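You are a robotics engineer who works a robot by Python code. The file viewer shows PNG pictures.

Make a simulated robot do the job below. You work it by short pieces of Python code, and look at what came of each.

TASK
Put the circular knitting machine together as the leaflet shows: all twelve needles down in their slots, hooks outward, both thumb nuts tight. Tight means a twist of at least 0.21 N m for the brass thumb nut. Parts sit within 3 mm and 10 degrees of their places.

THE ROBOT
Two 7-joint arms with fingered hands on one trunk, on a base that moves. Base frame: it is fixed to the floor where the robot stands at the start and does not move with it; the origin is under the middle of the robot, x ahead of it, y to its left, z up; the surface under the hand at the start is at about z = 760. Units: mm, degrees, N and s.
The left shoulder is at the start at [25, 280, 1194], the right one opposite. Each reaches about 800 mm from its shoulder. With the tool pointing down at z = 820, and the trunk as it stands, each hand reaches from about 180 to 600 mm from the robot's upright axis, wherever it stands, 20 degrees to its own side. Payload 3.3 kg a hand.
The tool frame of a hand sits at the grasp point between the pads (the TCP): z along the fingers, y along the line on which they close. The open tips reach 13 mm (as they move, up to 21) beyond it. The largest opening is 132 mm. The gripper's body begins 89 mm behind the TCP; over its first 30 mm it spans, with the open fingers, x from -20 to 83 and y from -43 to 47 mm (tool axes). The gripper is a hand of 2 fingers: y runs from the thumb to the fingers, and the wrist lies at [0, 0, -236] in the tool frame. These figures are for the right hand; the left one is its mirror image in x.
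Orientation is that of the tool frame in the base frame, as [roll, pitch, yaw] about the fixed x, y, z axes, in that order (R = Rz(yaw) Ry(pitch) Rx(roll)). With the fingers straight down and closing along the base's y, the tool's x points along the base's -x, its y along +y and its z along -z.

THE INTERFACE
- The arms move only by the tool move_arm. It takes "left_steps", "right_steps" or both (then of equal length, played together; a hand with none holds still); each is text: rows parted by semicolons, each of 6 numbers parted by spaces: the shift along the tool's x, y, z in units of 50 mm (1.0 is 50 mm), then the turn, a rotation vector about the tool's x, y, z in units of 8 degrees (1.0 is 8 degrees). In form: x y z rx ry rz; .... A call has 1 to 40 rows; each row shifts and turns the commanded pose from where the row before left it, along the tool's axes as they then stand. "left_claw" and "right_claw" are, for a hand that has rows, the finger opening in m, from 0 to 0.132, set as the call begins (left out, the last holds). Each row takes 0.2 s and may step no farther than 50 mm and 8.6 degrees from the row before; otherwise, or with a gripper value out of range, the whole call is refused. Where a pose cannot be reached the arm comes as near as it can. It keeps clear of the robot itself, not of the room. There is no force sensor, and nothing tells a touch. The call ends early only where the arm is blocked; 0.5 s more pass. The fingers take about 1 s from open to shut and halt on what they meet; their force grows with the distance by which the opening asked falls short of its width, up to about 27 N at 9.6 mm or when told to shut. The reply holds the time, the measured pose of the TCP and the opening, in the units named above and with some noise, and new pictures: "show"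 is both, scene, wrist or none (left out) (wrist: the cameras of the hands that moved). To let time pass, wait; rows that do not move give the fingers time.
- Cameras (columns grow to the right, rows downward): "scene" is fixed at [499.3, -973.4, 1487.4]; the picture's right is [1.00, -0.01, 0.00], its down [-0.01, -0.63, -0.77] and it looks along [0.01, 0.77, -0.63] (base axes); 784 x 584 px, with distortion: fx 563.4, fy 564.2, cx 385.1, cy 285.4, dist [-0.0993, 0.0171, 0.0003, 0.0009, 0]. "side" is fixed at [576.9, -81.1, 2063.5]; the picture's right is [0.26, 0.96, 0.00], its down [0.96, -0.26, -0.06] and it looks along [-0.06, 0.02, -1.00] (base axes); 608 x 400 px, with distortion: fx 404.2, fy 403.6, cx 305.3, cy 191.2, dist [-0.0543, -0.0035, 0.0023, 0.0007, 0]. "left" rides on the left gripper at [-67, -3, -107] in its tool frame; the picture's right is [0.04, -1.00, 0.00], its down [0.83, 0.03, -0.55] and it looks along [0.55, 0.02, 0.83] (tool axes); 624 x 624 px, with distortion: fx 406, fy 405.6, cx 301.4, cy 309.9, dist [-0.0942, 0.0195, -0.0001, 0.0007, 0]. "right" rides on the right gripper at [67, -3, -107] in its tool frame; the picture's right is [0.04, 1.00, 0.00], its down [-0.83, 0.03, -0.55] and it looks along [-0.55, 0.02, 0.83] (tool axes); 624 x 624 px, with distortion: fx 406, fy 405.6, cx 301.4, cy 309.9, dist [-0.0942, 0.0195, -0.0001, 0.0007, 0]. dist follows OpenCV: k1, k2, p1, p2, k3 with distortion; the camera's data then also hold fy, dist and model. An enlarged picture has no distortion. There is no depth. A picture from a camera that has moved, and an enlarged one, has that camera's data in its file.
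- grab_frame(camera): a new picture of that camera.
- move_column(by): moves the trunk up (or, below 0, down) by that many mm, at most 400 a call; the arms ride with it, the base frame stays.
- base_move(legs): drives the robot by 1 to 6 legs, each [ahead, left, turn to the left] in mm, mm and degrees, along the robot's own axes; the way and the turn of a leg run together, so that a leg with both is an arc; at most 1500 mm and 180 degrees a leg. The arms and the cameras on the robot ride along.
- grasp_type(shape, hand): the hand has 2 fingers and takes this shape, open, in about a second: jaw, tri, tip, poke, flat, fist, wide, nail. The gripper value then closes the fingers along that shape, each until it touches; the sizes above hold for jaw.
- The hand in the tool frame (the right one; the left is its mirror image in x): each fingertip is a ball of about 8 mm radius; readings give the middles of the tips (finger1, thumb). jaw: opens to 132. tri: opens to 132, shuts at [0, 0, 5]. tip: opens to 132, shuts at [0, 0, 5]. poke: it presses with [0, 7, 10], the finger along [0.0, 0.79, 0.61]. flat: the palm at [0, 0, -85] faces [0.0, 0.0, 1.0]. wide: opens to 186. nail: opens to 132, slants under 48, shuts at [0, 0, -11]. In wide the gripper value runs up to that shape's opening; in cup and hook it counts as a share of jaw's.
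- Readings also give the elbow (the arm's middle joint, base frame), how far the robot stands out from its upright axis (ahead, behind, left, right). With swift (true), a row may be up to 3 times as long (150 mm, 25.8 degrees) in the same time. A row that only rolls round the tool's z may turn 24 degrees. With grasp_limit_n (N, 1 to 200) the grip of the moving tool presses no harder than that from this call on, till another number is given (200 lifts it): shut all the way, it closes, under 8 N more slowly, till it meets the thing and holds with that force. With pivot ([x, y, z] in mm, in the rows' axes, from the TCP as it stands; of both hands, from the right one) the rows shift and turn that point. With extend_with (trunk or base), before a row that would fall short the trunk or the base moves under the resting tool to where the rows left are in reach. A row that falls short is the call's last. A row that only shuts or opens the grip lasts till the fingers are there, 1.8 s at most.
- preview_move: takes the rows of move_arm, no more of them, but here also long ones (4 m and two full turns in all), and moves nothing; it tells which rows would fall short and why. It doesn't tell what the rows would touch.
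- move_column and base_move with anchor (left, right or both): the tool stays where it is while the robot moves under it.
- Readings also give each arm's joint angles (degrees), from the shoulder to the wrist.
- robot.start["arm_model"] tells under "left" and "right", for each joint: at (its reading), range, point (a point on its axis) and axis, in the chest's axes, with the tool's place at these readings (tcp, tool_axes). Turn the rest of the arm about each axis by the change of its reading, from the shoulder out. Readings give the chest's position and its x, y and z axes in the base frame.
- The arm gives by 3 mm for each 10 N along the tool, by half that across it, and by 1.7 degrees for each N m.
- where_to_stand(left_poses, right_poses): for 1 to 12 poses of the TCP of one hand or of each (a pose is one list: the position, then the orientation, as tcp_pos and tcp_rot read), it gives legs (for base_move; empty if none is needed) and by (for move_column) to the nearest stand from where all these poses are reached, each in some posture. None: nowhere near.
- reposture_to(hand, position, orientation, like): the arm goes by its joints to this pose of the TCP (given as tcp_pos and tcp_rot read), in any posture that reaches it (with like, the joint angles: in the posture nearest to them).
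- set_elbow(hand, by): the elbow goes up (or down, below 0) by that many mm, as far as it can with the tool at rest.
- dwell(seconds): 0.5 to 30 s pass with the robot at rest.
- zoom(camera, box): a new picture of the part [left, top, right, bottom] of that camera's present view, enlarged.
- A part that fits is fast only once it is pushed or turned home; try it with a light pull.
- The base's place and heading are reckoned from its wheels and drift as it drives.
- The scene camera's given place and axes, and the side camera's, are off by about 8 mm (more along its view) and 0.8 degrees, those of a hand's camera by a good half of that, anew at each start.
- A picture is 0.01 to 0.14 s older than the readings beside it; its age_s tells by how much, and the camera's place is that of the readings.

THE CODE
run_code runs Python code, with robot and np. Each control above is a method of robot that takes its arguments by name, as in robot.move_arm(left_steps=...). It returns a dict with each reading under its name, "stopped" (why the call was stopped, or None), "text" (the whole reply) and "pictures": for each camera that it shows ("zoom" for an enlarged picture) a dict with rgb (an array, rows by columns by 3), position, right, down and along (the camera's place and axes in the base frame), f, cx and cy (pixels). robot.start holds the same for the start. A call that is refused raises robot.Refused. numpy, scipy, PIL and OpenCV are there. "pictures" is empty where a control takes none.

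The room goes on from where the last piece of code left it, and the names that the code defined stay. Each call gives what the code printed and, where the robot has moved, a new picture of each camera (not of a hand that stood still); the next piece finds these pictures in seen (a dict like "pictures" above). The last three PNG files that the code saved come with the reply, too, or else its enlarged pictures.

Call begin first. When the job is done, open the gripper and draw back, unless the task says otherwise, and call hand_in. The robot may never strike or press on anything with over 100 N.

Request:
begin()

```text
The code runs in /workdir/runs/start0.
clock: 0.0
left_tcp_pos: [401.8, 79.8, 1160.9]
left_tcp_rot: [179.9, -0.2, -180.0]
left_opening: 131.8
left_shape: jaw
left_fingertips: [[-0.1, 74.3, 5.9], [-0.1, -74.7, 5.4]]
left_joint angles: [146.3, -12.1, -129.9, 62.8, -76.1, 69.9, -117.0]
left_elbow: [202.4, 201.8, 1412.6]
right_tcp_pos: [434.5, -366.4, 1091.3]
right_tcp_rot: [179.9, -0.1, 179.9]
right_opening: 132.0
right_shape: jaw
right_fingertips: [[0.2, 74.5, 5.1], [0.2, -73.1, 4.7]]
right_joint angles: [133.4, -11.7, 118.3, 76.8, 83.8, 43.5, 123.0]
right_elbow: [251.1, -246.0, 1376.7]
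trunk travel left (down, up): [-475.0, 286.0]
robot x, y, heading: [3.4, -0.0, -0.0]
stands out: [493.0, 280.0, 341.0, 450.0]
chest position: [10.4, -1.9, 1192.7]
chest axes: [[0.9996, 0.0, -0.0298], [0.0, 1.0, 0.001], [0.0298, -0.001, 0.9996]]
at 0 s; pictures: scene, right, left, side
```

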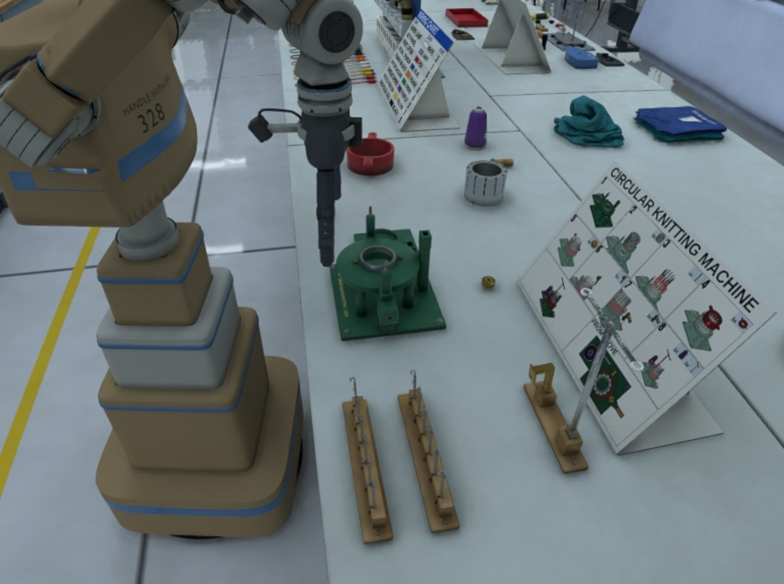

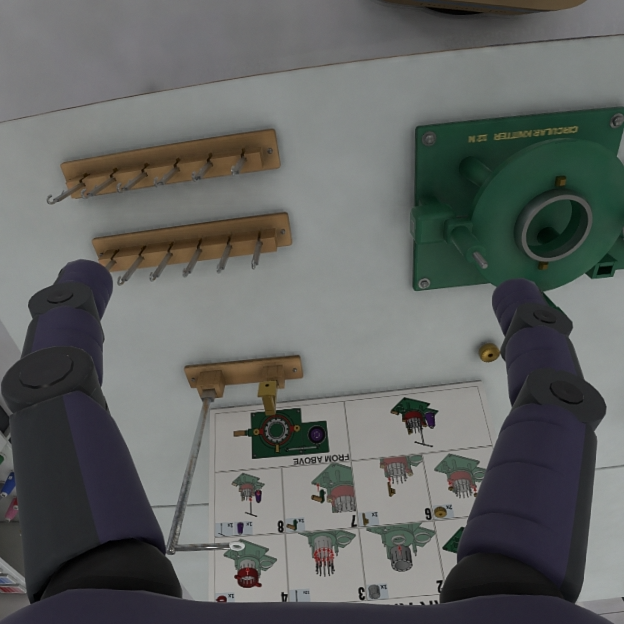

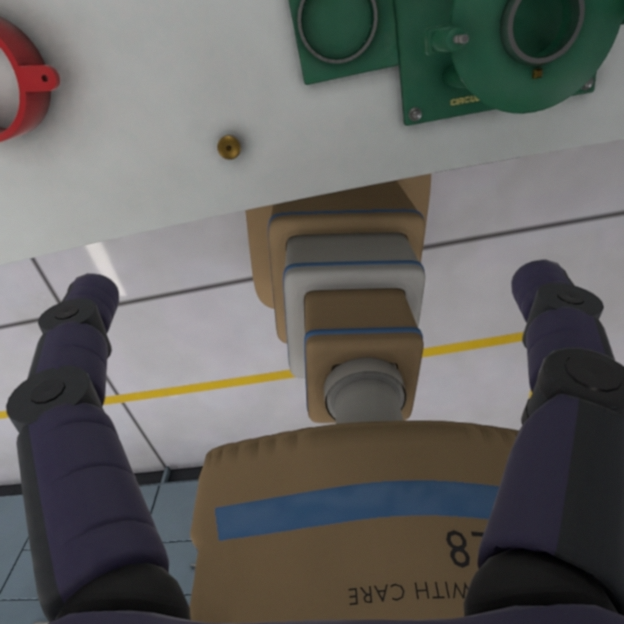

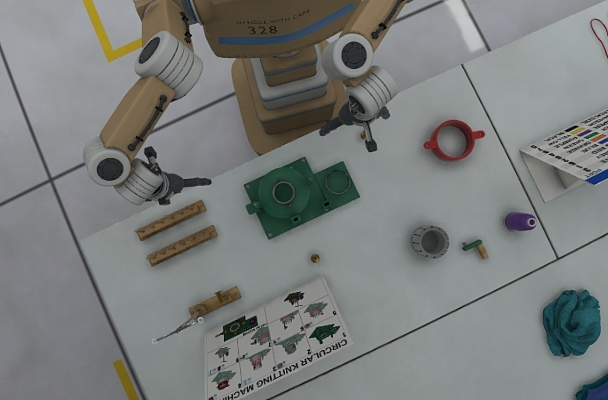

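```python
import cv2, json
from PIL import Image
print(robot.start.keys())
print(robot.start["arm_model"])
print({k:v for k,v in robot.start['pictures']['right'].items() if k!='rgb'})
r=robot.zoom(camera="scene", box=[510,150,780,460])
print({k:v for k,v in r['pictures']['zoom'].items() if k!='rgb'}, r['pictures']['zoom']['rgb'].shape)
r=robot.zoom(camera="right", box=[200,380,500,624])
r=robot.zoom(camera="side", box=[190,270,360,400])
```

```text
dict_keys(['stopped', 'text', 'clock', 'left_tcp_pos', 'left_tcp_rot', 'left_opening', 'left_shape', 'left_fingertips', 'left_joint angles', 'left_elbow', 'right_tcp_pos', 'right_tcp_rot', 'right_opening', 'right_shape', 'right_fingertips', 'right_joint angles', 'right_elbow', 'trunk travel left (down, up)', 'robot x, y, heading', 'stands out', 'chest position', 'chest axes', 'pictures', 'arm_model'])
{'left': {'at': [146.34, -12.13, -129.95, 62.84, -76.07, 69.93, -116.96], 'range': [[-66.0, 170.0], [-23.0, 147.0], [-147.0, 147.0], [2.0, 144.0], [-84.0, 84.0], [-115.0, 115.0], [-172.0, 172.0]], 'point': [[15.3, 215.4, 0.6], [15.3, 281.5, 0.6], [62.4, 263.2, 71.9], [184.8, 199.3, 224.4], [320.1, 52.6, 239.2], [380.1, 82.7, 216.8], [381.9, 82.7, 161.8]], 'axis': [[0.0, -1.0, 0.001], [-0.8345, 0.0006, 0.5509], [-0.5386, 0.2093, -0.8161], [0.7142, 0.6274, -0.3104], [-0.2752, -0.1561, -0.9486], [-0.4528, 0.8915, -0.0154], [-0.0326, 0.0007, 0.9995]], 'slides': [False, False, False, False, False, False, False], 'tcp': [387.8, 82.6, -19.4], 'tool_axes': [[-0.9995, 0.0004, -0.0326], [0.0004, 1.0, -0.0006], [0.0326, -0.0007, -0.9995]]}, 'right': {'at': [133.38, -11.72, 118.34, 76.75, 83.76, 43.48, 123.04], 'range': [[-66.0, 170.0], [-23.0, 147.0], [-147.0, 147.0], [2.0, 144.0], [-84.0, 84.0], [-115.0, 115.0], [-172.0, 172.0]], 'point':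 [[15.3, -212.9, 1.1], [15.3, -279.0, 1.2], [77.2, -261.2, 60.1], [234.7, -244.0, 191.5], [371.5, -389.7, 199.9], [414.0, -363.2, 149.9], [415.8, -363.2, 94.9]], 'axis': [[0.0, -1.0, 0.001], [0.6897, -0.0008, -0.7241], [0.7091, 0.2038, 0.6751], [0.5372, 0.464, -0.7043], [0.5855, 0.3959, 0.7074], [-0.5451, 0.8382, -0.0179], [0.0324, -0.0003, -0.9995]], 'slides': [False, False, False, False, False, False, False], 'tcp': [421.6, -363.3, -86.4], 'tool_axes': [[-0.9995, -0.0003, -0.0324], [-0.0003, 1.0, -0.0003], [0.0324, -0.0003, -0.9995]]}}
{'position': array([ 367.4, -369. , 1196.1]), 'right': array([-0.0414,  0.9992,  0.0022]), 'down': array([0.8344, 0.0335, 0.5501]), 'along': array([ 0.5496,  0.0247, -0.8351]), 'f': 406.0, 'cx': 301.4, 'cy': 309.9, 'fy': 405.6, 'dist': array([-0.0942,  0.0195, -0.0001,  0.0007,  0.    ]), 'model': 'radial', 'age_s': 0.094}
{'position': array([ 499.3, -973.4, 1487.4]), 'right': array([ 0.9999, -0.0134,  0.    ]), 'down': array([-0.0085, -0.6335, -0.7737]), 'along': array([ 0.0103,  0.7736, -0.6336]), 'f': 1005.9, 'cx': 9.7, 'cy': 255.0, 'age_s': 0.087} (585, 784, 3)
at 0 s; pictures: 002_zoom.png, 003_zoom.png, 004_zoom.png
```

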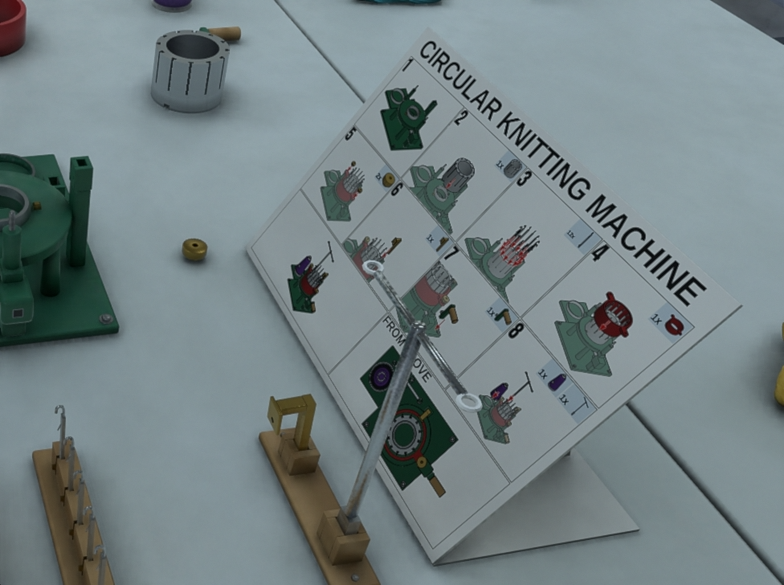

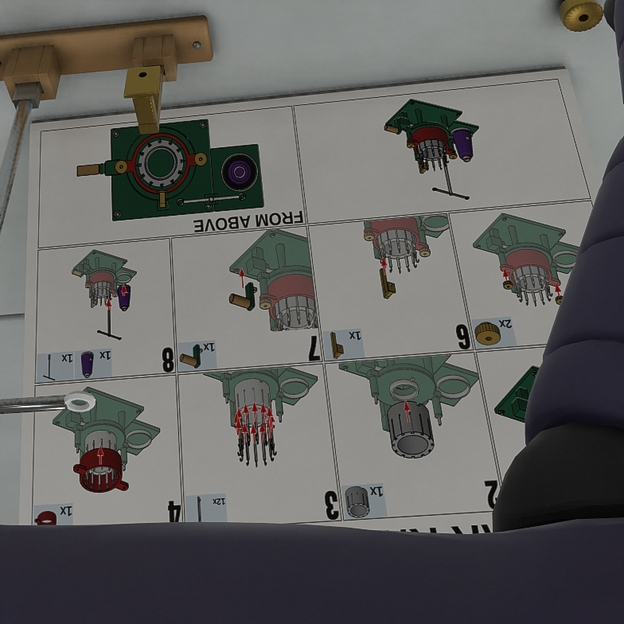

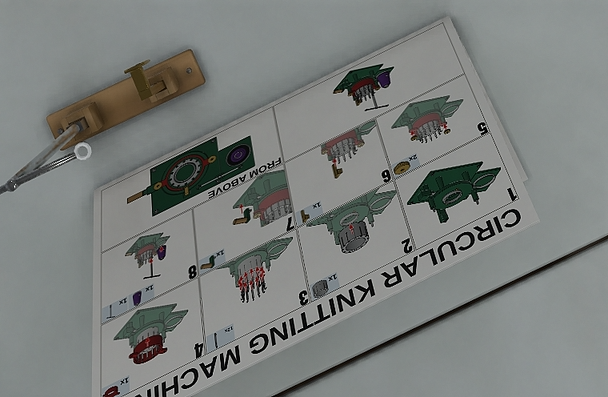

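```python
def zz(cam, box, name=None, rot=0):
    r=robot.zoom(camera=cam, box=[int(b) for b in box])
    p=r['pictures']['zoom']
    if name:
        im=np.rot90(p['rgb'],rot)
        Image.fromarray(np.ascontiguousarray(im)).save(name)
    return p
zz("right",[235,395,345,475],'a.png',2)
zz("right",[365,385,465,465],'b.png',2)
zz("right",[280,465,430,550],'c.png',2)
```

```text
at 0 s; pictures: a.png, b.png, c.png
```

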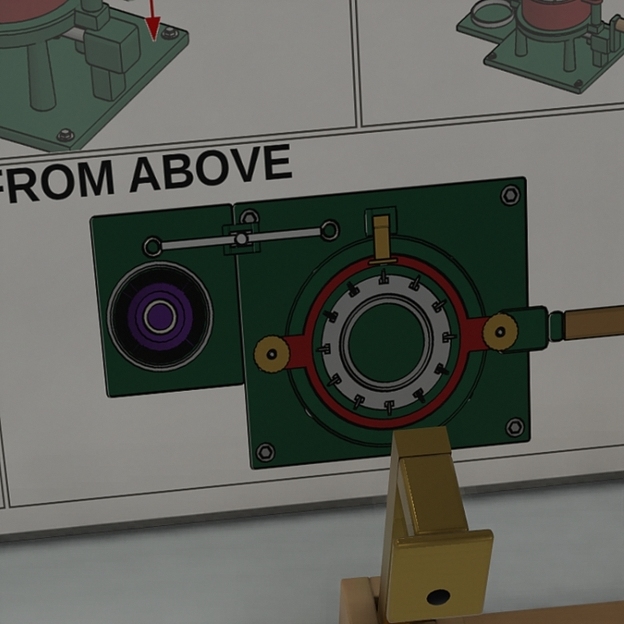

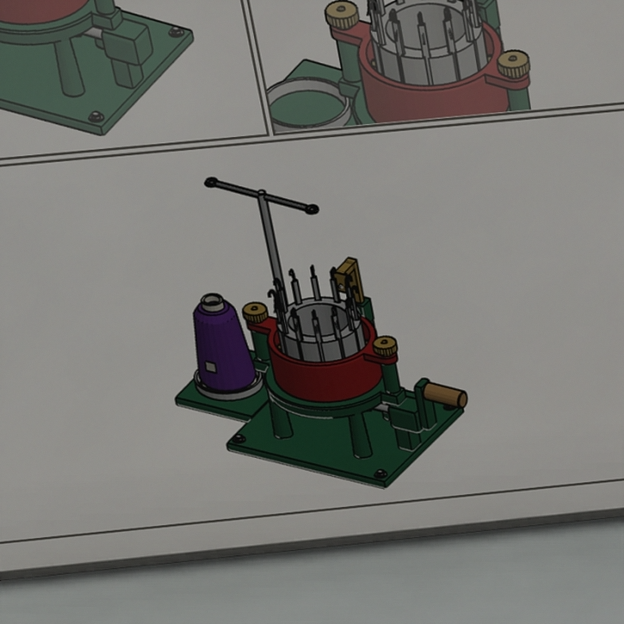

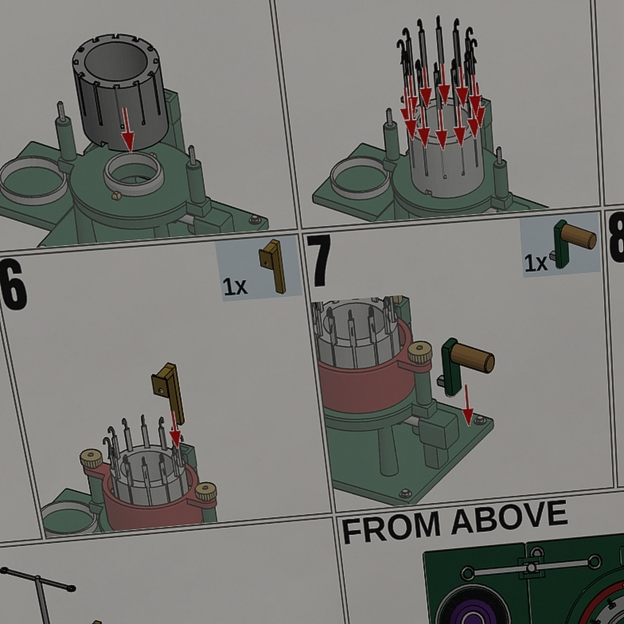

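```python
zz("right",[350,520,440,605],'a.png',2)
zz("right",[215,525,365,605],'b.png',2)
zz("right",[215,455,360,545],'c.png',2)
```

```text
at 0 s; pictures: a.png, b.png, c.png
```

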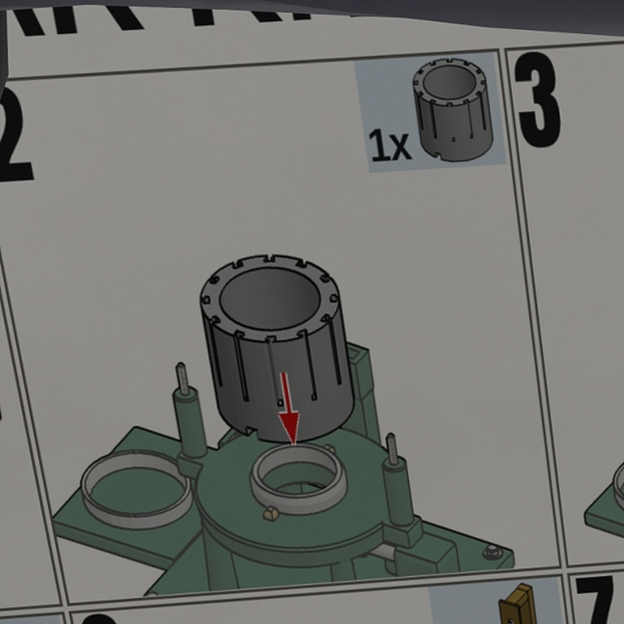

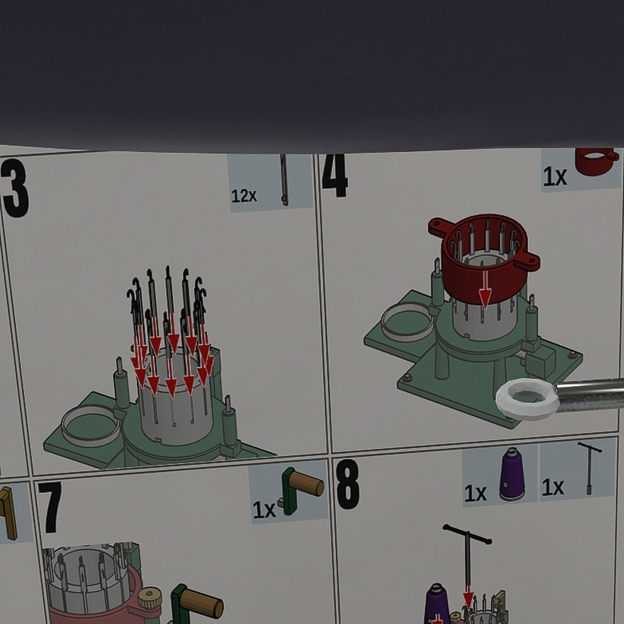

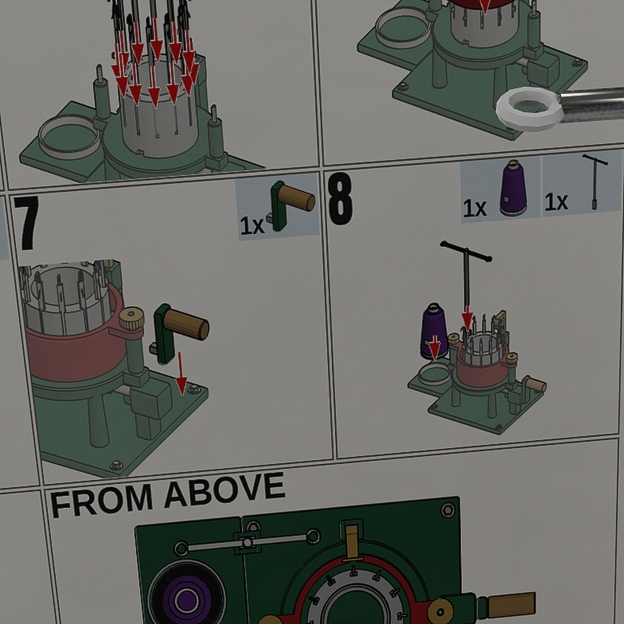

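```python
zz("right",[400,90,624,314],'a.png',0)
zz("right",[40,90,310,310],'b.png',0)
zz("scene",[320,190,460,350],'c.png',0)
```

```text
at 0 s; pictures: a.png, b.png, c.png
```

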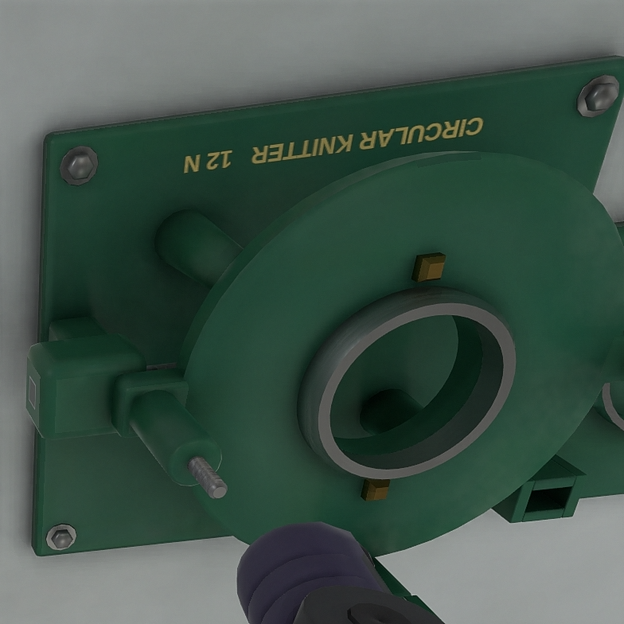

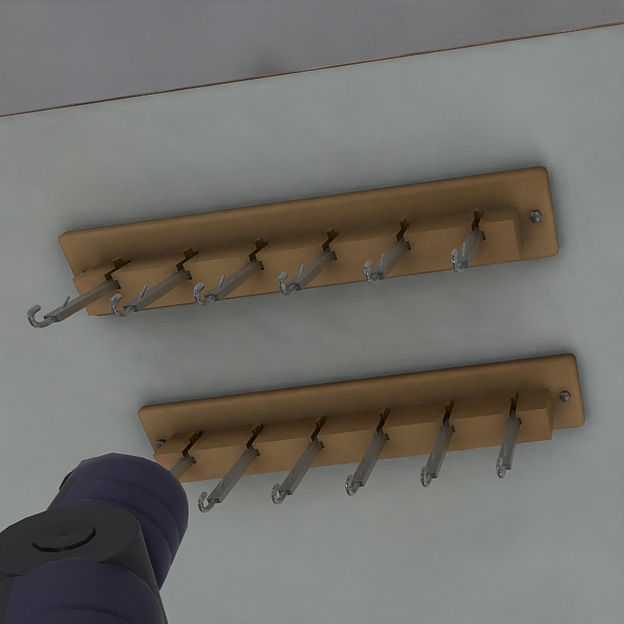

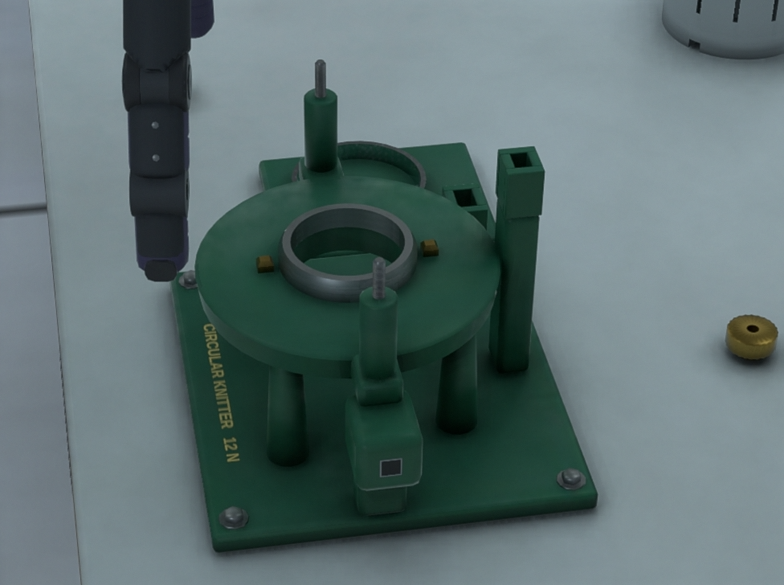

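```python
lib = r'''
import numpy as np, cv2, json, pickle, time
from PIL import Image
from scipy.spatial.transform import Rotation as Rot
from scipy.optimize import least_squares
np.set_printoptions(precision=2, suppress=True, linewidth=160)
def RPY(r): return Rot.from_euler('xyz', r, degrees=True).as_matrix()
def toRPY(R): return Rot.from_matrix(R).as_euler('xyz', degrees=True)
def Rz(a): return Rot.from_euler('z', a, degrees=True).as_matrix()
def Ry(a): return Rot.from_euler('y', a, degrees=True).as_matrix()
def Rx(a): return Rot.from_euler('x', a, degrees=True).as_matrix()
def camR(c):
    M=np.array([c['right'],c['down'],c['along']],float)
    U,S,Vt=np.linalg.svd(M); return U@Vt
def proj(c,P):
    P=np.atleast_2d(np.asarray(P,float))
    X=(P-np.array(c['position']))@camR(c).T
    x=X[:,0]/X[:,2]; y=X[:,1]/X[:,2]
    d=c.get('dist')
    if d is not None:
        r2=x*x+y*y; k=1+d[0]*r2+d[1]*r2*r2+d[4]*r2**3
        x,y=x*k+2*d[2]*x*y+d[3]*(r2+2*x*x), y*k+d[2]*(r2+2*y*y)+2*d[3]*x*y
    return np.stack([c['f']*x+c['cx'], c.get('fy',c['f'])*y+c['cy']],1)
def ray(c,uv):
    x=(uv[0]-c['cx'])/c['f']; y=(uv[1]-c['cy'])/c.get('fy',c['f'])
    d=c.get('dist')
    if d is not None:
        x0,y0=x,y
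        for i in range(30):
            r2=x*x+y*y; k=1+d[0]*r2+d[1]*r2*r2+d[4]*r2**3
            x,y=(x0-2*d[2]*x*y-d[3]*(r2+2*x*x))/k,(y0-d[2]*(r2+2*y*y)-2*d[3]*x*y)/k
    v=camR(c).T@np.array([x,y,1.]); return np.array(c['position'],float), v/np.linalg.norm(v)
def onz(c,uv,z):
    o,v=ray(c,uv); return o+v*(z-o[2])/v[2]
def tri(obs):
    A=np.zeros((3,3)); b=np.zeros(3); rs=[]
    for c,uv in obs:
        o,v=ray(c,uv); M=np.eye(3)-np.outer(v,v); A+=M; b+=M@o; rs.append((o,M))
    P=np.linalg.solve(A,b)
    return P,[round(float(np.linalg.norm(M@(P-o))),2) for o,M in rs]
def save(im,name): Image.fromarray(np.ascontiguousarray(im)).save(name)
'''
open('lib.py','w').write(lib); exec(lib)
S=robot.start['pictures']
for n,uv in dict(base=(284,192),cyl=(431,240),ring=(453,141),nut1=(315,258),cone=(520,221),crank=(474,247),rackA=(171,219),rackB=(182,245),stand=(215,301)).items():
    print(n,onz(S['side'],uv,780))
print(onz(S['left'],(229,146),770), onz(S['right'],(488,352),770), onz(S['scene'],(488,282),770))
zz("side",[400,100,560,280],'a.png',0)
zz("scene",[440,95,540,215],'b.png',0)
zz("scene",[500,270,660,480],'c.png',0)
```

```text
base [ 482.13 -125.52  780.  ]
cyl [752.16 284.46 780.  ]
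ring [465.64 444.36 780.  ]
nut1 [709.25 -85.6  780.  ]
cone [771.19 581.3  780.  ]
crank [810.39 411.8  780.  ]
rackA [ 470.21 -496.03  780.  ]
rackB [ 559.43 -482.1   780.  ]
stand [ 756.73 -424.78  780.  ]
[372.84 166.37 770.  ] [707.14 -96.21 770.  ] [720.06 -89.34 770.  ]
at 0 s; pictures: a.png, b.png, c.png
```

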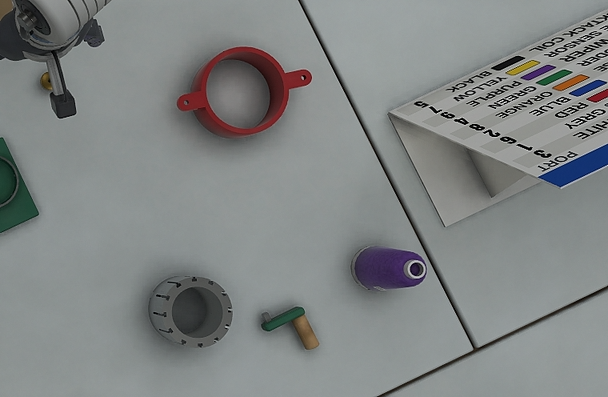

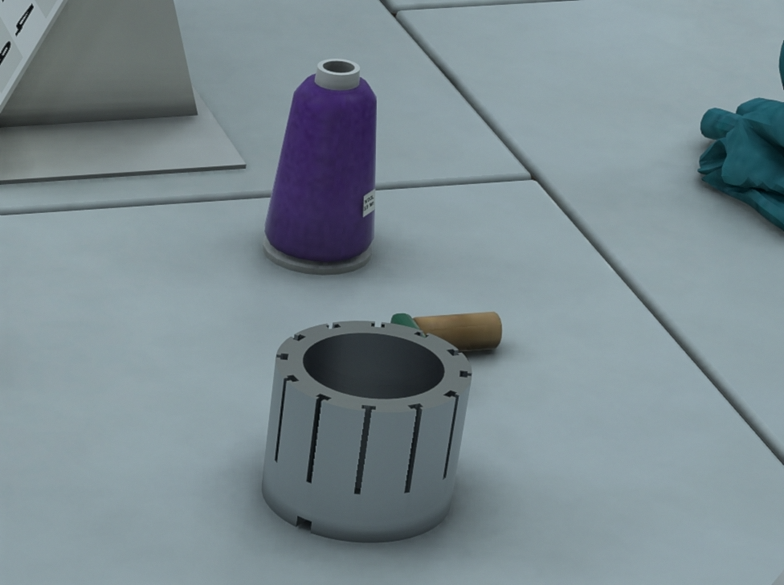

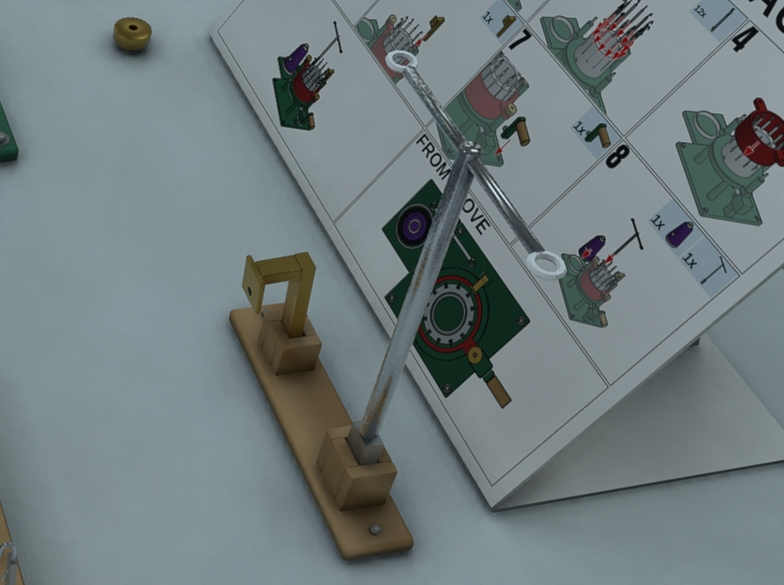

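```python
t=time.time()
for i in range(6):
    r=robot.grab_frame(camera='right')
    print(r.get('clock'),r.get('right_tcp_pos'),r.get('right_tcp_rot'),r['pictures']['right']['position'],r['pictures']['right']['along'])
print(time.time()-t, r.keys()); print(r['text'])
r=robot.dwell(seconds=0.5); print(r['text'])
for nm,p in dict(cyl=[752,284,830,180,0,180],crank=[810,411,775,180,0,180],cone=[771,581,830,180,0,180],nut=[709,-85,770,180,0,180]).items():
    try: print(nm, robot.where_to_stand(left_poses=[p])['text'])
    except Exception as e: print(e)
```

```text
None None None [ 367.4 -369.  1196.1] [ 0.55  0.02 -0.84]
None None None [ 367.4 -369.  1196.1] [ 0.55  0.02 -0.84]
None None None [ 367.4 -369.  1196.1] [ 0.55  0.02 -0.84]
None None None [ 367.4 -369.  1196.1] [ 0.55  0.02 -0.84]
None None None [ 367.4 -369.  1196.1] [ 0.55  0.02 -0.84]
None None None [ 367.4 -369.  1196.1] [ 0.55  0.02 -0.84]
5.611982822418213 dict_keys(['stopped', 'text', 'taken', 'pictures'])
taken
clock: 0.5
left_tcp_pos: [401.7, 79.3, 1161.3]
left_tcp_rot: [179.8, -0.2, -180.0]
left_opening: 131.8
left_shape: jaw
left_fingertips: [[-0.1, 74.3, 5.9], [-0.1, -74.7, 5.4]]
left_joint angles: [146.4, -12.5, -130.4, 62.6, -76.0, 70.4, -117.1]
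left_elbow: [201.4, 197.9, 1412.0]
right_tcp_pos: [434.2, -366.6, 1090.9]
right_tcp_rot: [179.8, -0.1, 179.9]
right_opening: 132.0
right_shape: jaw
right_fingertips: [[0.2, 74.5, 5.1], [0.2, -73.1, 4.7]]
right_joint angles: [133.3, -11.7, 118.3, 76.8, 83.8, 43.5, 123.0]
right_elbow: [248.7, -244.8, 1378.3]
trunk travel left (down, up): [-475.0, 286.0]
robot x, y, heading: [3.4, -0.0, -0.0]
stands out: [493.0, 280.0, 341.0, 450.0]
chest position: [10.4, -2.0, 1192.7]
chest axes: [[0.9996, 0.0, -0.0298], [0.0, 1.0, 0.0011], [0.0298, -0.0011, 0.9996]]
cyl legs: [[150.0, 0.0, 0.0], [0.0, 0.0, -30.0]]
by: -100.0
crank legs: [[150.0, 150.0, 0.0], [0.0, 0.0, -60.0]]
by: -100.0
cone legs: [[150.0, 150.0, 0.0], [0.0, 0.0, -30.0]]
by: -100.0
nut legs: [[150.0, -150.0, 0.0], [0.0, 0.0, -30.0]]
by: -100.0
at 1 s; pictures: scene, side
```

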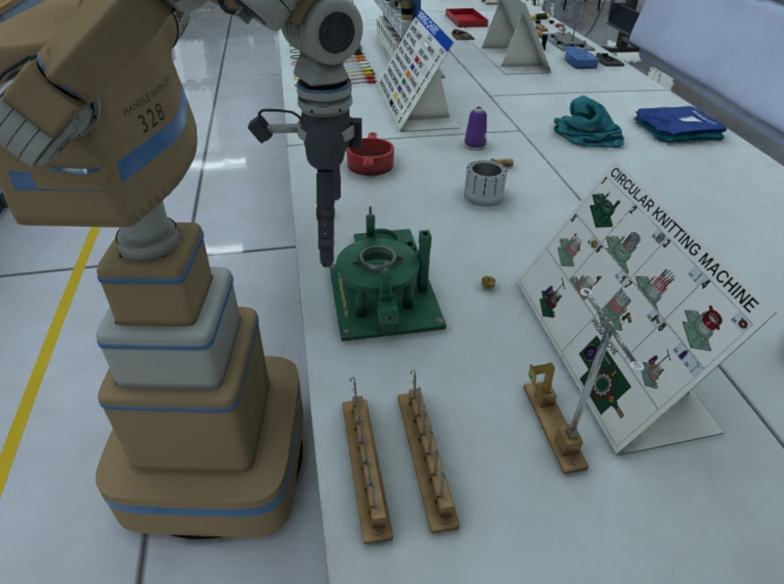

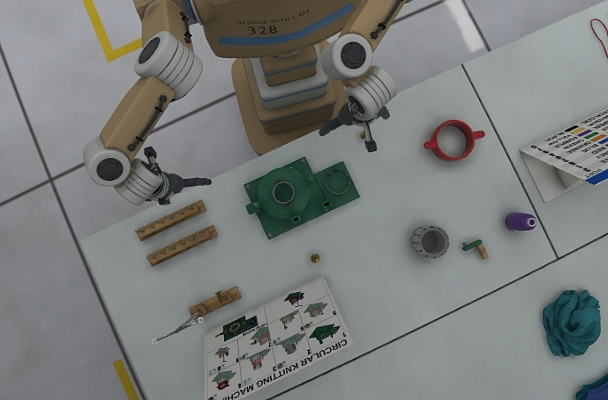

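```python
lib2 = r'''
ST={}   # last readings
CMD={}  # my estimate of the commanded pose
def upd(r):
    for k,v in r.items():
        if k not in('pictures','text'): ST[k]=v
    return r
def pose(h): return np.array(ST[h+'_tcp_pos'],float), RPY(ST[h+'_tcp_rot'])
def sync(h): CMD[h]=pose(h)
def DOWN(yaw=0.): return Rz(yaw)@RPY([180,0,180])
def mkrows(p0,R0,way,step=25.,astep=6.):
    rows=[]; p=np.array(p0,float); R=R0.copy()
    for w in way:
        p1=np.array(w[0],float); R1=w[1] if w[1] is not None else R
        st=w[2] if len(w)>2 else step
        rv=Rot.from_matrix(R.T@R1).as_rotvec(degrees=True)
        n=max(1,int(np.ceil(max(np.linalg.norm(p1-p)/st,np.linalg.norm(rv)/astep)-1e-6)))
        d=(p1-p)/n; dR=Rot.from_rotvec(rv/n,degrees=True).as_matrix()
        for i in range(n):
            rows.append(np.r_[R.T@d/50.,rv/n/8.]); R=R@dR; p=p+d
    return rows,p,R
def fmt(rows): return '; '.join(' '.join('%.5f'%x for x in r) for r in rows)
def report(h,tag=''):
    p,R=pose(h); pc,Rc=CMD[h]
    e=Rot.from_matrix(R@Rc.T).as_rotvec(degrees=True)
    print(tag,h,'t',ST['clock'],'pos',p,'rpy',np.array(ST[h+'_tcp_rot']),'err',p-pc,e,'open',ST[h+'_opening'],'q',np.round(ST[h+'_joint angles']).astype(int),('STOP '+str(ST['stopped'])) if ST.get('stopped') else '')
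def path(h,way,step=25.,astep=6.,claw=None,quiet=False,hold=0,**kw):
    rows,p,R=mkrows(*CMD[h],way,step,astep)
    rows+= [np.zeros(6)]*hold
    for i in range(0,len(rows),40):
        a={h+'_steps':fmt(rows[i:i+40])}
        if claw is not None: a[h+'_claw']=claw/1000.
        a.update(kw)
        r=upd(robot.move_arm(**a))
        if r['stopped']:
            print('STOPPED:',r['stopped']); CMD[h]=(p,R); report(h,'!'); sync(h); return r
    CMD[h]=(p,R)
    if not quiet: report(h)
    return r
def goto(h,p=None,R=None,**kw):
    return path(h,[(CMD[h][0] if p is None else p,R)],**kw)
def shift(h,d,**kw): return goto(h,CMD[h][0]+np.array(d,float),None,**kw)
def grip(h,w,n=3,**kw): return goto(h,None,None,claw=w,hold=n-1,**kw)
def preview(h,way,step=50.,astep=8.):
    rows,p,R=mkrows(*CMD[h],way,step,astep)
    if len(rows)>40: rows,p,R=mkrows(*CMD[h],way,step*3,astep*3)
    return robot.preview_move(**{h+'_steps':fmt(rows)})['text']
def meas(h,n=4):
    P=[];Q=[]
    for i in range(n):
        upd(robot.dwell(seconds=0.5)); p,R=pose(h); P.append(p); Q.append(R)
    return np.mean(P,0), Rot.from_matrix(np.array(Q)).mean().as_matrix()
def frame(cam): return robot.grab_frame(camera=cam)['pictures'][cam]
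'''
open('lib2.py','w').write(lib2); exec(lib2)
t=time.time()
P=[]
for i in range(8):
    r=upd(robot.dwell(seconds=0.5)); P.append(np.r_[r['right_tcp_pos'],r['right_tcp_rot']]); c=frame('right'); print(P[-1],c['position'],c['right'])
print(time.time()-t)
sync('right'); sync('left')
for i in range(4):
    shift('right',[0,0,0]); c=frame('right'); print(c['position'])
shift('right',[0,0,20]);c=frame('right'); print(c['position'])
print(preview('right',[([450,-150,1080],DOWN(0))]))
```

```text
[ 434.2 -366.5 1090.9  179.8   -0.1  179.9] [ 367.3 -369.2 1195.8] [-0.04  1.    0.  ]
[ 434.2 -366.5 1090.9  179.8   -0.1  179.9] [ 367.3 -369.2 1195.8] [-0.04  1.    0.  ]
[ 434.2 -366.5 1090.9  179.8   -0.1  179.9] [ 367.3 -369.2 1195.8] [-0.04  1.    0.  ]
[ 434.2 -366.5 1090.9  179.8   -0.1  179.9] [ 367.3 -369.2 1195.8] [-0.04  1.    0.  ]
[ 434.2 -366.5 1090.9  179.8   -0.1  179.9] [ 367.3 -369.2 1195.8] [-0.04  1.    0.  ]
[ 434.2 -366.5 1091.   179.8   -0.1  179.9] [ 367.3 -369.2 1195.8] [-0.04  1.    0.  ]
[ 434.2 -366.5 1090.9  179.8   -0.1  179.9] [ 367.3 -369.2 1195.8] [-0.04  1.    0.  ]
[ 434.2 -366.5 1090.9  179.8   -0.1  179.9] [ 367.3 -369.2 1195.8] [-0.04  1.    0.  ]
11.890933275222778
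 right t 5.4 pos [ 431.8 -364.1 1093. ] rpy [179.9  -0.1 179.9] err [-2.4  2.4  2.1] [-0.1  0.   0. ] open 132.0 q [134 -12 118  77  84  44 123] 
[ 366.3 -367.8 1198.4]
 right t 5.7 pos [ 431.8 -364.1 1092.9] rpy [179.8  -0.1 179.9] err [-2.4  2.4  2. ] [0. 0. 0.] open 132.0 q [134 -12 118  77  84  44 123] 
[ 366.3 -367.8 1198.3]
 right t 6.0 pos [ 431.8 -364.1 1092.8] rpy [179.8  -0.1 179.9] err [-2.4  2.4  1.9] [0. 0. 0.] open 132.0 q [134 -12 118  77  84  44 123] 
[ 366.3 -367.8 1198.3]
 right t 6.3 pos [ 431.8 -364.1 1092.8] rpy [179.8  -0.1 179.9] err [-2.4  2.4  1.9] [0. 0. 0.] open 132.0 q [134 -12 118  77  84  44 123] 
[ 366.3 -367.8 1198.3]
 right t 7.1 pos [ 433.  -364.1 1113. ] rpy [179.9  -0.1 179.9] err [-1.2  2.4  2.1] [-0.1  0.   0. ] open 132.0 q [138  -9 123  74  83  50 126] 
[ 366.9 -368.2 1218.1]
right hand would fall short: row 3, 4, 5 (row 3: the arm would meet the robot's body; short by 30.0 mm and 0.0 degrees; another posture of the arm reaches the last pose; with extend_with the robot looks for a place from which the rows are in reach)
right fingertips at the last pose, as now bent (base frame): [[447.0, -74.0, 1076.0], [447.0, -222.0, 1076.0]]
at 7 s; pictures: scene, right, side
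```

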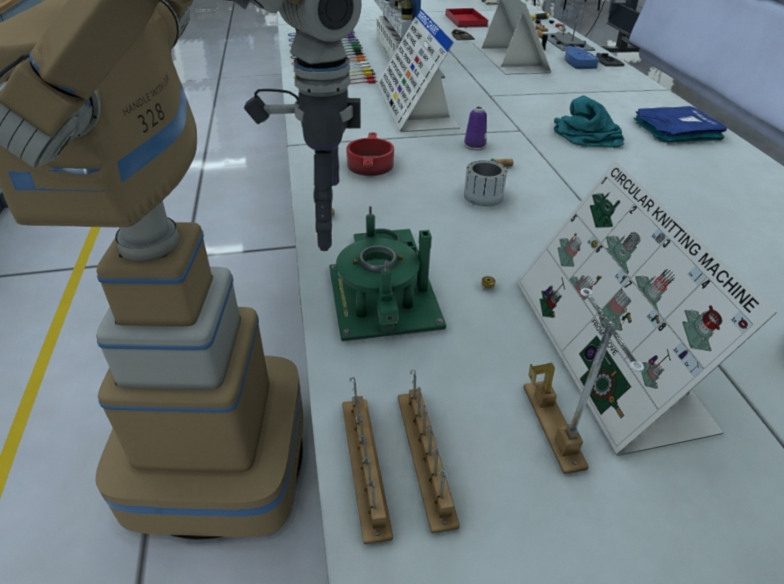

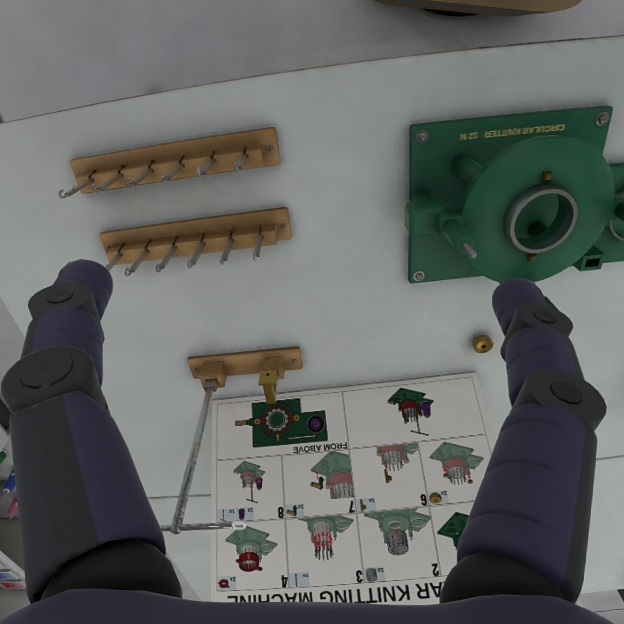

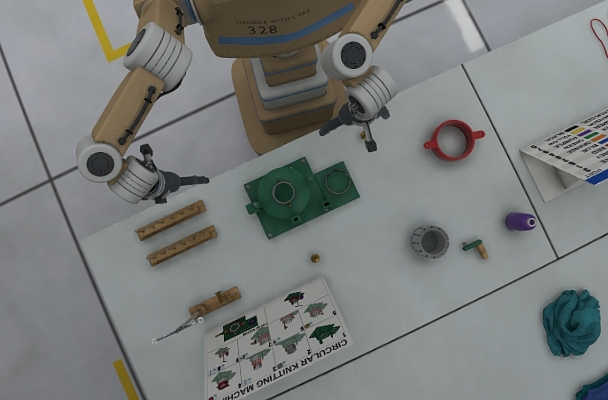

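```python
print(preview('left',[([430,380,1080],DOWN(0))]))
print(preview('left',[([430,380,1080],DOWN(90))]))
print(preview('left',[([430,380,1080],DOWN(-90))]))
print(preview('left',[([430,380,1080],DOWN(0)),([430,380,1080],DOWN(90)),([430,380,1080],DOWN(179))]))
print(preview('left',[([430,380,1080],DOWN(0)),([430,380,1080],DOWN(-90)),([430,380,1080],DOWN(-179))]))
r=goto('left',[430,380,1080],DOWN(0),step=35)
```

```text
every row is in reach
left fingertips at the last pose, as now bent (base frame): [[429.0, 456.0, 1073.0], [429.0, 307.0, 1074.0]]
every row is in reach
left fingertips at the last pose, as now bent (base frame): [[355.0, 382.0, 1073.0], [504.0, 382.0, 1074.0]]
left hand would fall short: row 8, 9, 10, 11, 12 (row 8: joint 3, 7 at its end (1 is at the shoulder); short by 13.0 mm and 4.0 degrees; another posture of the arm reaches the last pose; with extend_with the robot looks for a place from which the rows are in reach)
left fingertips at the last pose, as now bent (base frame): [[503.0, 382.0, 1074.0], [354.0, 382.0, 1073.0]]
every row is in reach
left fingertips at the last pose, as now bent (base frame): [[427.0, 308.0, 1074.0], [430.0, 457.0, 1073.0]]
left hand would fall short: row 12, 13, 14, 15, 16, 17, 18, 19, 20, 21, 22, 23, 24, 25, 26, 27, 28, 29, 30, 31 (row 12: joint 3, 7 at its end (1 is at the shoulder); short by 1.0 mm and 7.0 degrees; another posture of the arm reaches the last pose; with extend_with the robot looks for a place from which the rows are in reach)
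left fingertips at the last pose, as now bent (base frame): [[430.0, 308.0, 1074.0], [428.0, 457.0, 1073.0]]
 left t 10.1 pos [ 428.4  381.5 1077.8] rpy [-179.7    0.2 -180. ] err [-1.6  1.5 -2.2] [-0.3 -0.2 -0. ] open 131.8 q [ 145   29 -148   84  -71   46 -141]
at 10 s; pictures: scene, left, side
```

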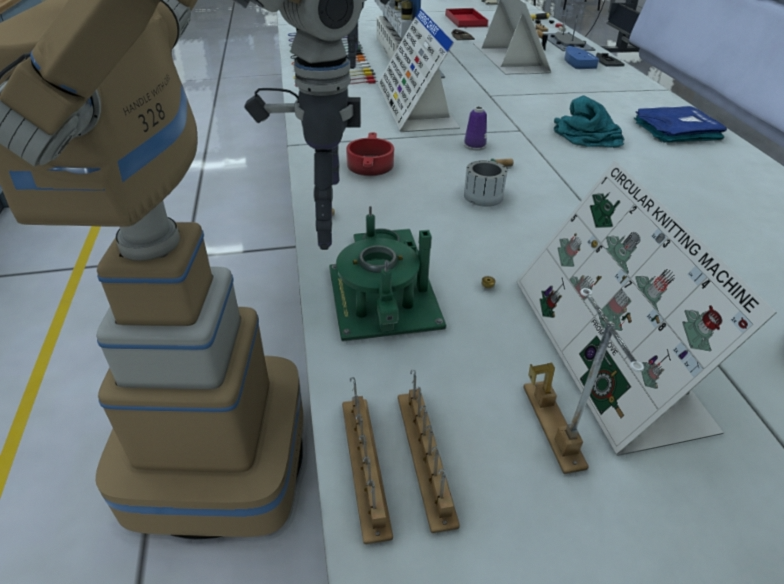

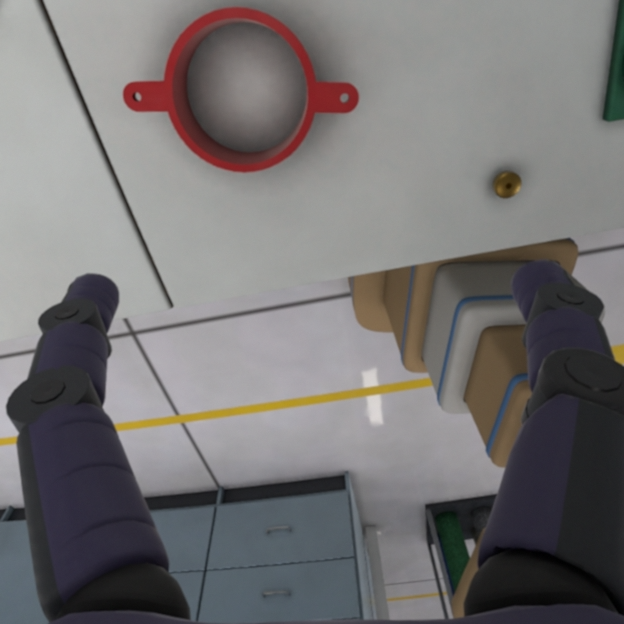

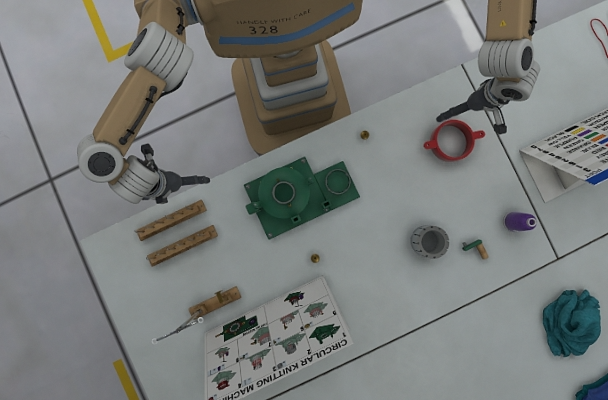

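```python
lib3 = r'''
AM=robot.start['arm_model']
def _prep(h):
    m=AM[h]; return np.array(m['at']),np.array(m['point']),np.array([np.array(a)/np.linalg.norm(a) for a in m['axis']]),np.array(m['tcp']),np.array(m['tool_axes']).T,np.array(m['range'])
KM={h:_prep(h) for h in('left','right')}
def _rv(a,t):
    K=np.array([[0,-a[2],a[1]],[a[2],0,-a[0]],[-a[1],a[0],0]]); return np.eye(3)+np.sin(t)*K+(1-np.cos(t))*K@K
def fk_chest(h,q,full=False):
    at,pt,ax,tcp,TA,rg=KM[h]; R=np.eye(3); t=np.zeros(3); pts=[]; axs=[]
    for i in range(7):
        pts.append(R@pt[i]+t); axs.append(R@ax[i])
        Ri=_rv(ax[i],np.radians(q[i]-at[i])); ti=pt[i]-Ri@pt[i]
        t=R@ti+t; R=R@Ri
    if full: return R@tcp+t,R@TA,np.array(pts),np.array(axs)
    return R@tcp+t,R@TA
def chest(): return np.array(ST['chest position']),np.array(ST['chest axes']).T
def fk(h,q,ch=None):
    cp,cR=ch or chest(); p,R=fk_chest(h,q); return cp+cR@p,cR@R
def ik(h,p,R,q0,ch=None,it=100,center=0.0):
    cp,cR=ch or chest(); pc=cR.T@(np.array(p,float)-cp); Rc=cR.T@R; rg=KM[h][5]; q=np.array(q0,float)
    mid=rg.mean(1); half=(rg[:,1]-rg[:,0])/2
    for k in range(it):
        pp,RR,pts,axs=fk_chest(h,q,True)
        e=np.r_[(pc-pp)/300,Rot.from_matrix(Rc@RR.T).as_rotvec()]
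        J=np.vstack([np.cross(axs,pp-pts).T/300,axs.T])
        Jp=J.T@np.linalg.inv(J@J.T+1e-4*np.eye(6))
        dq=Jp@e
        if center:
            u=(q-mid)/half; dq+=(np.eye(7)-Jp@J)@(-center*u**5)
        n=np.abs(dq).max()
        if n>0.3: dq*=0.3/n
        q=np.clip(q+np.degrees(dq),rg[:,0],rg[:,1])
        if not center and np.linalg.norm(e)<1e-4: break
    pp,RR=fk_chest(h,q)
    return q,np.linalg.norm(pc-pp),np.degrees(np.linalg.norm(Rot.from_matrix(Rc@RR.T).as_rotvec()))
def margin(h,q):
    rg=KM[h][5]; return np.minimum(q-rg[:,0],rg[:,1]-q)
def iks(h,p,R,ch=None,n=20,seed=0):
    rng=np.random.default_rng(seed); rg=KM[h][5]; out=[]
    for i in range(n):
        q,e,a=ik(h,p,R,rng.uniform(rg[:,0],rg[:,1]),ch,it=80,center=0.3)
        q,e,a=ik(h,p,R,q,ch,it=10)
        if e<1 and a<0.5 and not any(np.abs(q-o).max()<15 for o in out): out.append(q)
    out.sort(key=lambda q:-margin(h,q).min()); return out
def elbow(h,q,ch=None):
    cp,cR=ch or chest(); return cp+cR@fk_chest(h,q,True)[2][3]
'''
open('lib3.py','w').write(lib3); exec(lib3)
for h in('left','right'):
    p,R=fk(h,ST[h+'_joint angles']); print(p,toRPY(R),ST[h+'_tcp_pos'],ST[h+'_tcp_rot'])
print(fk_chest('right',np.zeros(7),True))
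cp,cR=chest()
for dz in(0,100,200):
  for p in ([482,-125,950],[470,-496,860]):
    print(dz,p)
    for q in iks('right',p,DOWN(0),(cp+[0,0,dz],cR)): print('   ',np.round(q),margin('right',q).min().round(),elbow('right',q,(cp+[0,0,dz],cR)))
```

```text
[ 423.03  382.57 1080.85] [-179.75    0.48  179.88] [428.4, 381.5, 1077.8] [-179.7, 0.2, -180.0]
[ 426.35 -362.44 1117.17] [-179.97    0.06  179.97] [432.4, -362.7, 1113.0] [179.9, -0.1, 179.9]
(array([  18.28, -279.65, -795.22]), array([[-0.,  1.,  0.],
       [ 1.,  0., -0.],
       [-0.,  0., -1.]]), array([[  15.3 , -212.9 ,    1.1 ],
       [  15.32, -279.  ,    1.14],
       [  15.64, -279.07,  -86.14],
       [  44.7 , -279.32, -289.91],
       [  17.12, -279.49, -488.03],
       [  17.39, -279.5 , -558.8 ],
       [  17.59, -279.56, -613.83]]), array([[ 0., -1.,  0.],
       [-1., -0., -0.],
       [ 0., -0., -1.],
       [ 0., -1.,  0.],
       [-1., -0., -0.],
       [ 0., -1.,  0.],
       [ 0., -0., -1.]]))
0 [482, -125, 950]
    [ 112.   -3. -124.   58.  -70.   36.   61.] 14.0 [ 301.29 -238.1  1281.48]
0 [470, -496, 860]
    [ 99.  15. 127.  45.  66.  31. 115.] 18.0 [ 300.06 -376.25 1212.25]
    [  95.   36. -121.   37.  -75.   24.    3.] 9.0 [ 275.23 -429.88 1196.9 ]
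    [  48.   18.   26.   62.  -20. -112. -101.] 3.0 [ 240.89 -379.18 1025.03]
    [ 78.  16.  25.  11.  84. -69. 165.] 0.0 [ 299.46 -371.68 1155.89]
100 [482, -125, 950]
    [  96.   -3. -118.   50.  -71.   21.   56.] 13.0 [ 314.2  -236.41 1303.6 ]
    [  44.  -13.  -11.   69.   -4. -113.  -68.] 2.0 [ 236.93 -205.68 1106.86]
    [  46.  -11.  -22.   67.   21. -114.  -86.] 1.0 [ 242.29 -213.41 1110.17]
    [  45.  -16.   -3.   67.  -23. -114.  -55.] 1.0 [ 237.89 -198.68 1110.84]
100 [470, -496, 860]
    [ 47.  23.  21.  40. -38. -89. -83.] 26.0 [ 230.4  -403.28 1128.02]
    [  81.   28. -134.   24.  -55.   38.   13.] 13.0 [ 283.01 -397.13 1224.81]
    [ 82.  22. 144.  28.  52.  38. 112.] 3.0 [ 281.07 -404.54 1230.92]
200 [482, -125, 950]
    [ 41. -12. -12.  53. -10. -94. -63.] 11.0 [ 228.15 -214.61 1194.31]
    [  81.  -12. -129.   28.  -61.   26.   51.] 11.0 [ 297.06 -197.   1325.25]
    [ 41. -13. -16.  53.   8. -94. -78.] 10.0 [ 225.53 -207.93 1193.92]
200 [470, -496, 860]
at 10 s; pictures: none, as the robot has not moved
```

```python
r=upd(robot.move_column(by=150)); print(r['text'])
sync('left'); sync('right')
cp,cR=chest()
for q in iks('right',[450,-300,1060],DOWN(0),n=40): print('   ',np.round(q),margin('right',q).min().round(),elbow('right',q))
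for q in iks('left',[450,300,1060],DOWN(180),n=40): print('L   ',np.round(q),margin('left',q).min().round(),elbow('left',q))
```

```text
clock: 12.5
left_tcp_pos: [429.1, 382.6, 1228.4]
left_tcp_rot: [-179.7, 0.1, -180.0]
left_opening: 131.8
left_shape: jaw
left_fingertips: [[-0.1, 74.3, 5.9], [-0.1, -74.7, 5.4]]
left_joint angles: [138.7, 30.8, -139.4, 78.6, -79.8, 42.8, -146.3]
left_elbow: [207.5, 411.6, 1524.6]
right_tcp_pos: [431.3, -362.0, 1262.9]
right_tcp_rot: [179.9, -0.2, 179.9]
right_opening: 132.0
right_shape: jaw
right_fingertips: [[0.2, 74.5, 5.1], [0.2, -73.1, 4.7]]
right_joint angles: [137.6, -7.9, 127.6, 74.5, 78.2, 52.2, 124.2]
right_elbow: [232.8, -261.8, 1544.6]
trunk travel left (down, up): [-625.0, 136.0]
robot x, y, heading: [3.4, -0.0, -0.0]
stands out: [520.0, 280.0, 490.0, 450.0]
chest position: [6.4, 0.9, 1342.9]
chest axes: [[1.0, 0.0, -0.0073], [0.0, 1.0, -0.0006], [0.0073, 0.0006, 1.0]]
    [ 108.   30. -119.   82.  -72.   18.   51.] 12.0 [ 277.72 -402.   1412.67]
    [113. -22. 129.  84.  62.  24. 119.] 1.0 [ 285.56 -190.92 1435.63]
L    [ 108.   29. -120.   82.  -72.   18.   51.] 12.0 [ 278.63  404.   1412.52]
L    [113. -22. 130.  85.  61.  24. 119.] 1.0 [ 284.28  192.74 1436.  ]
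at 12 s; pictures: scene, right, left, side
```

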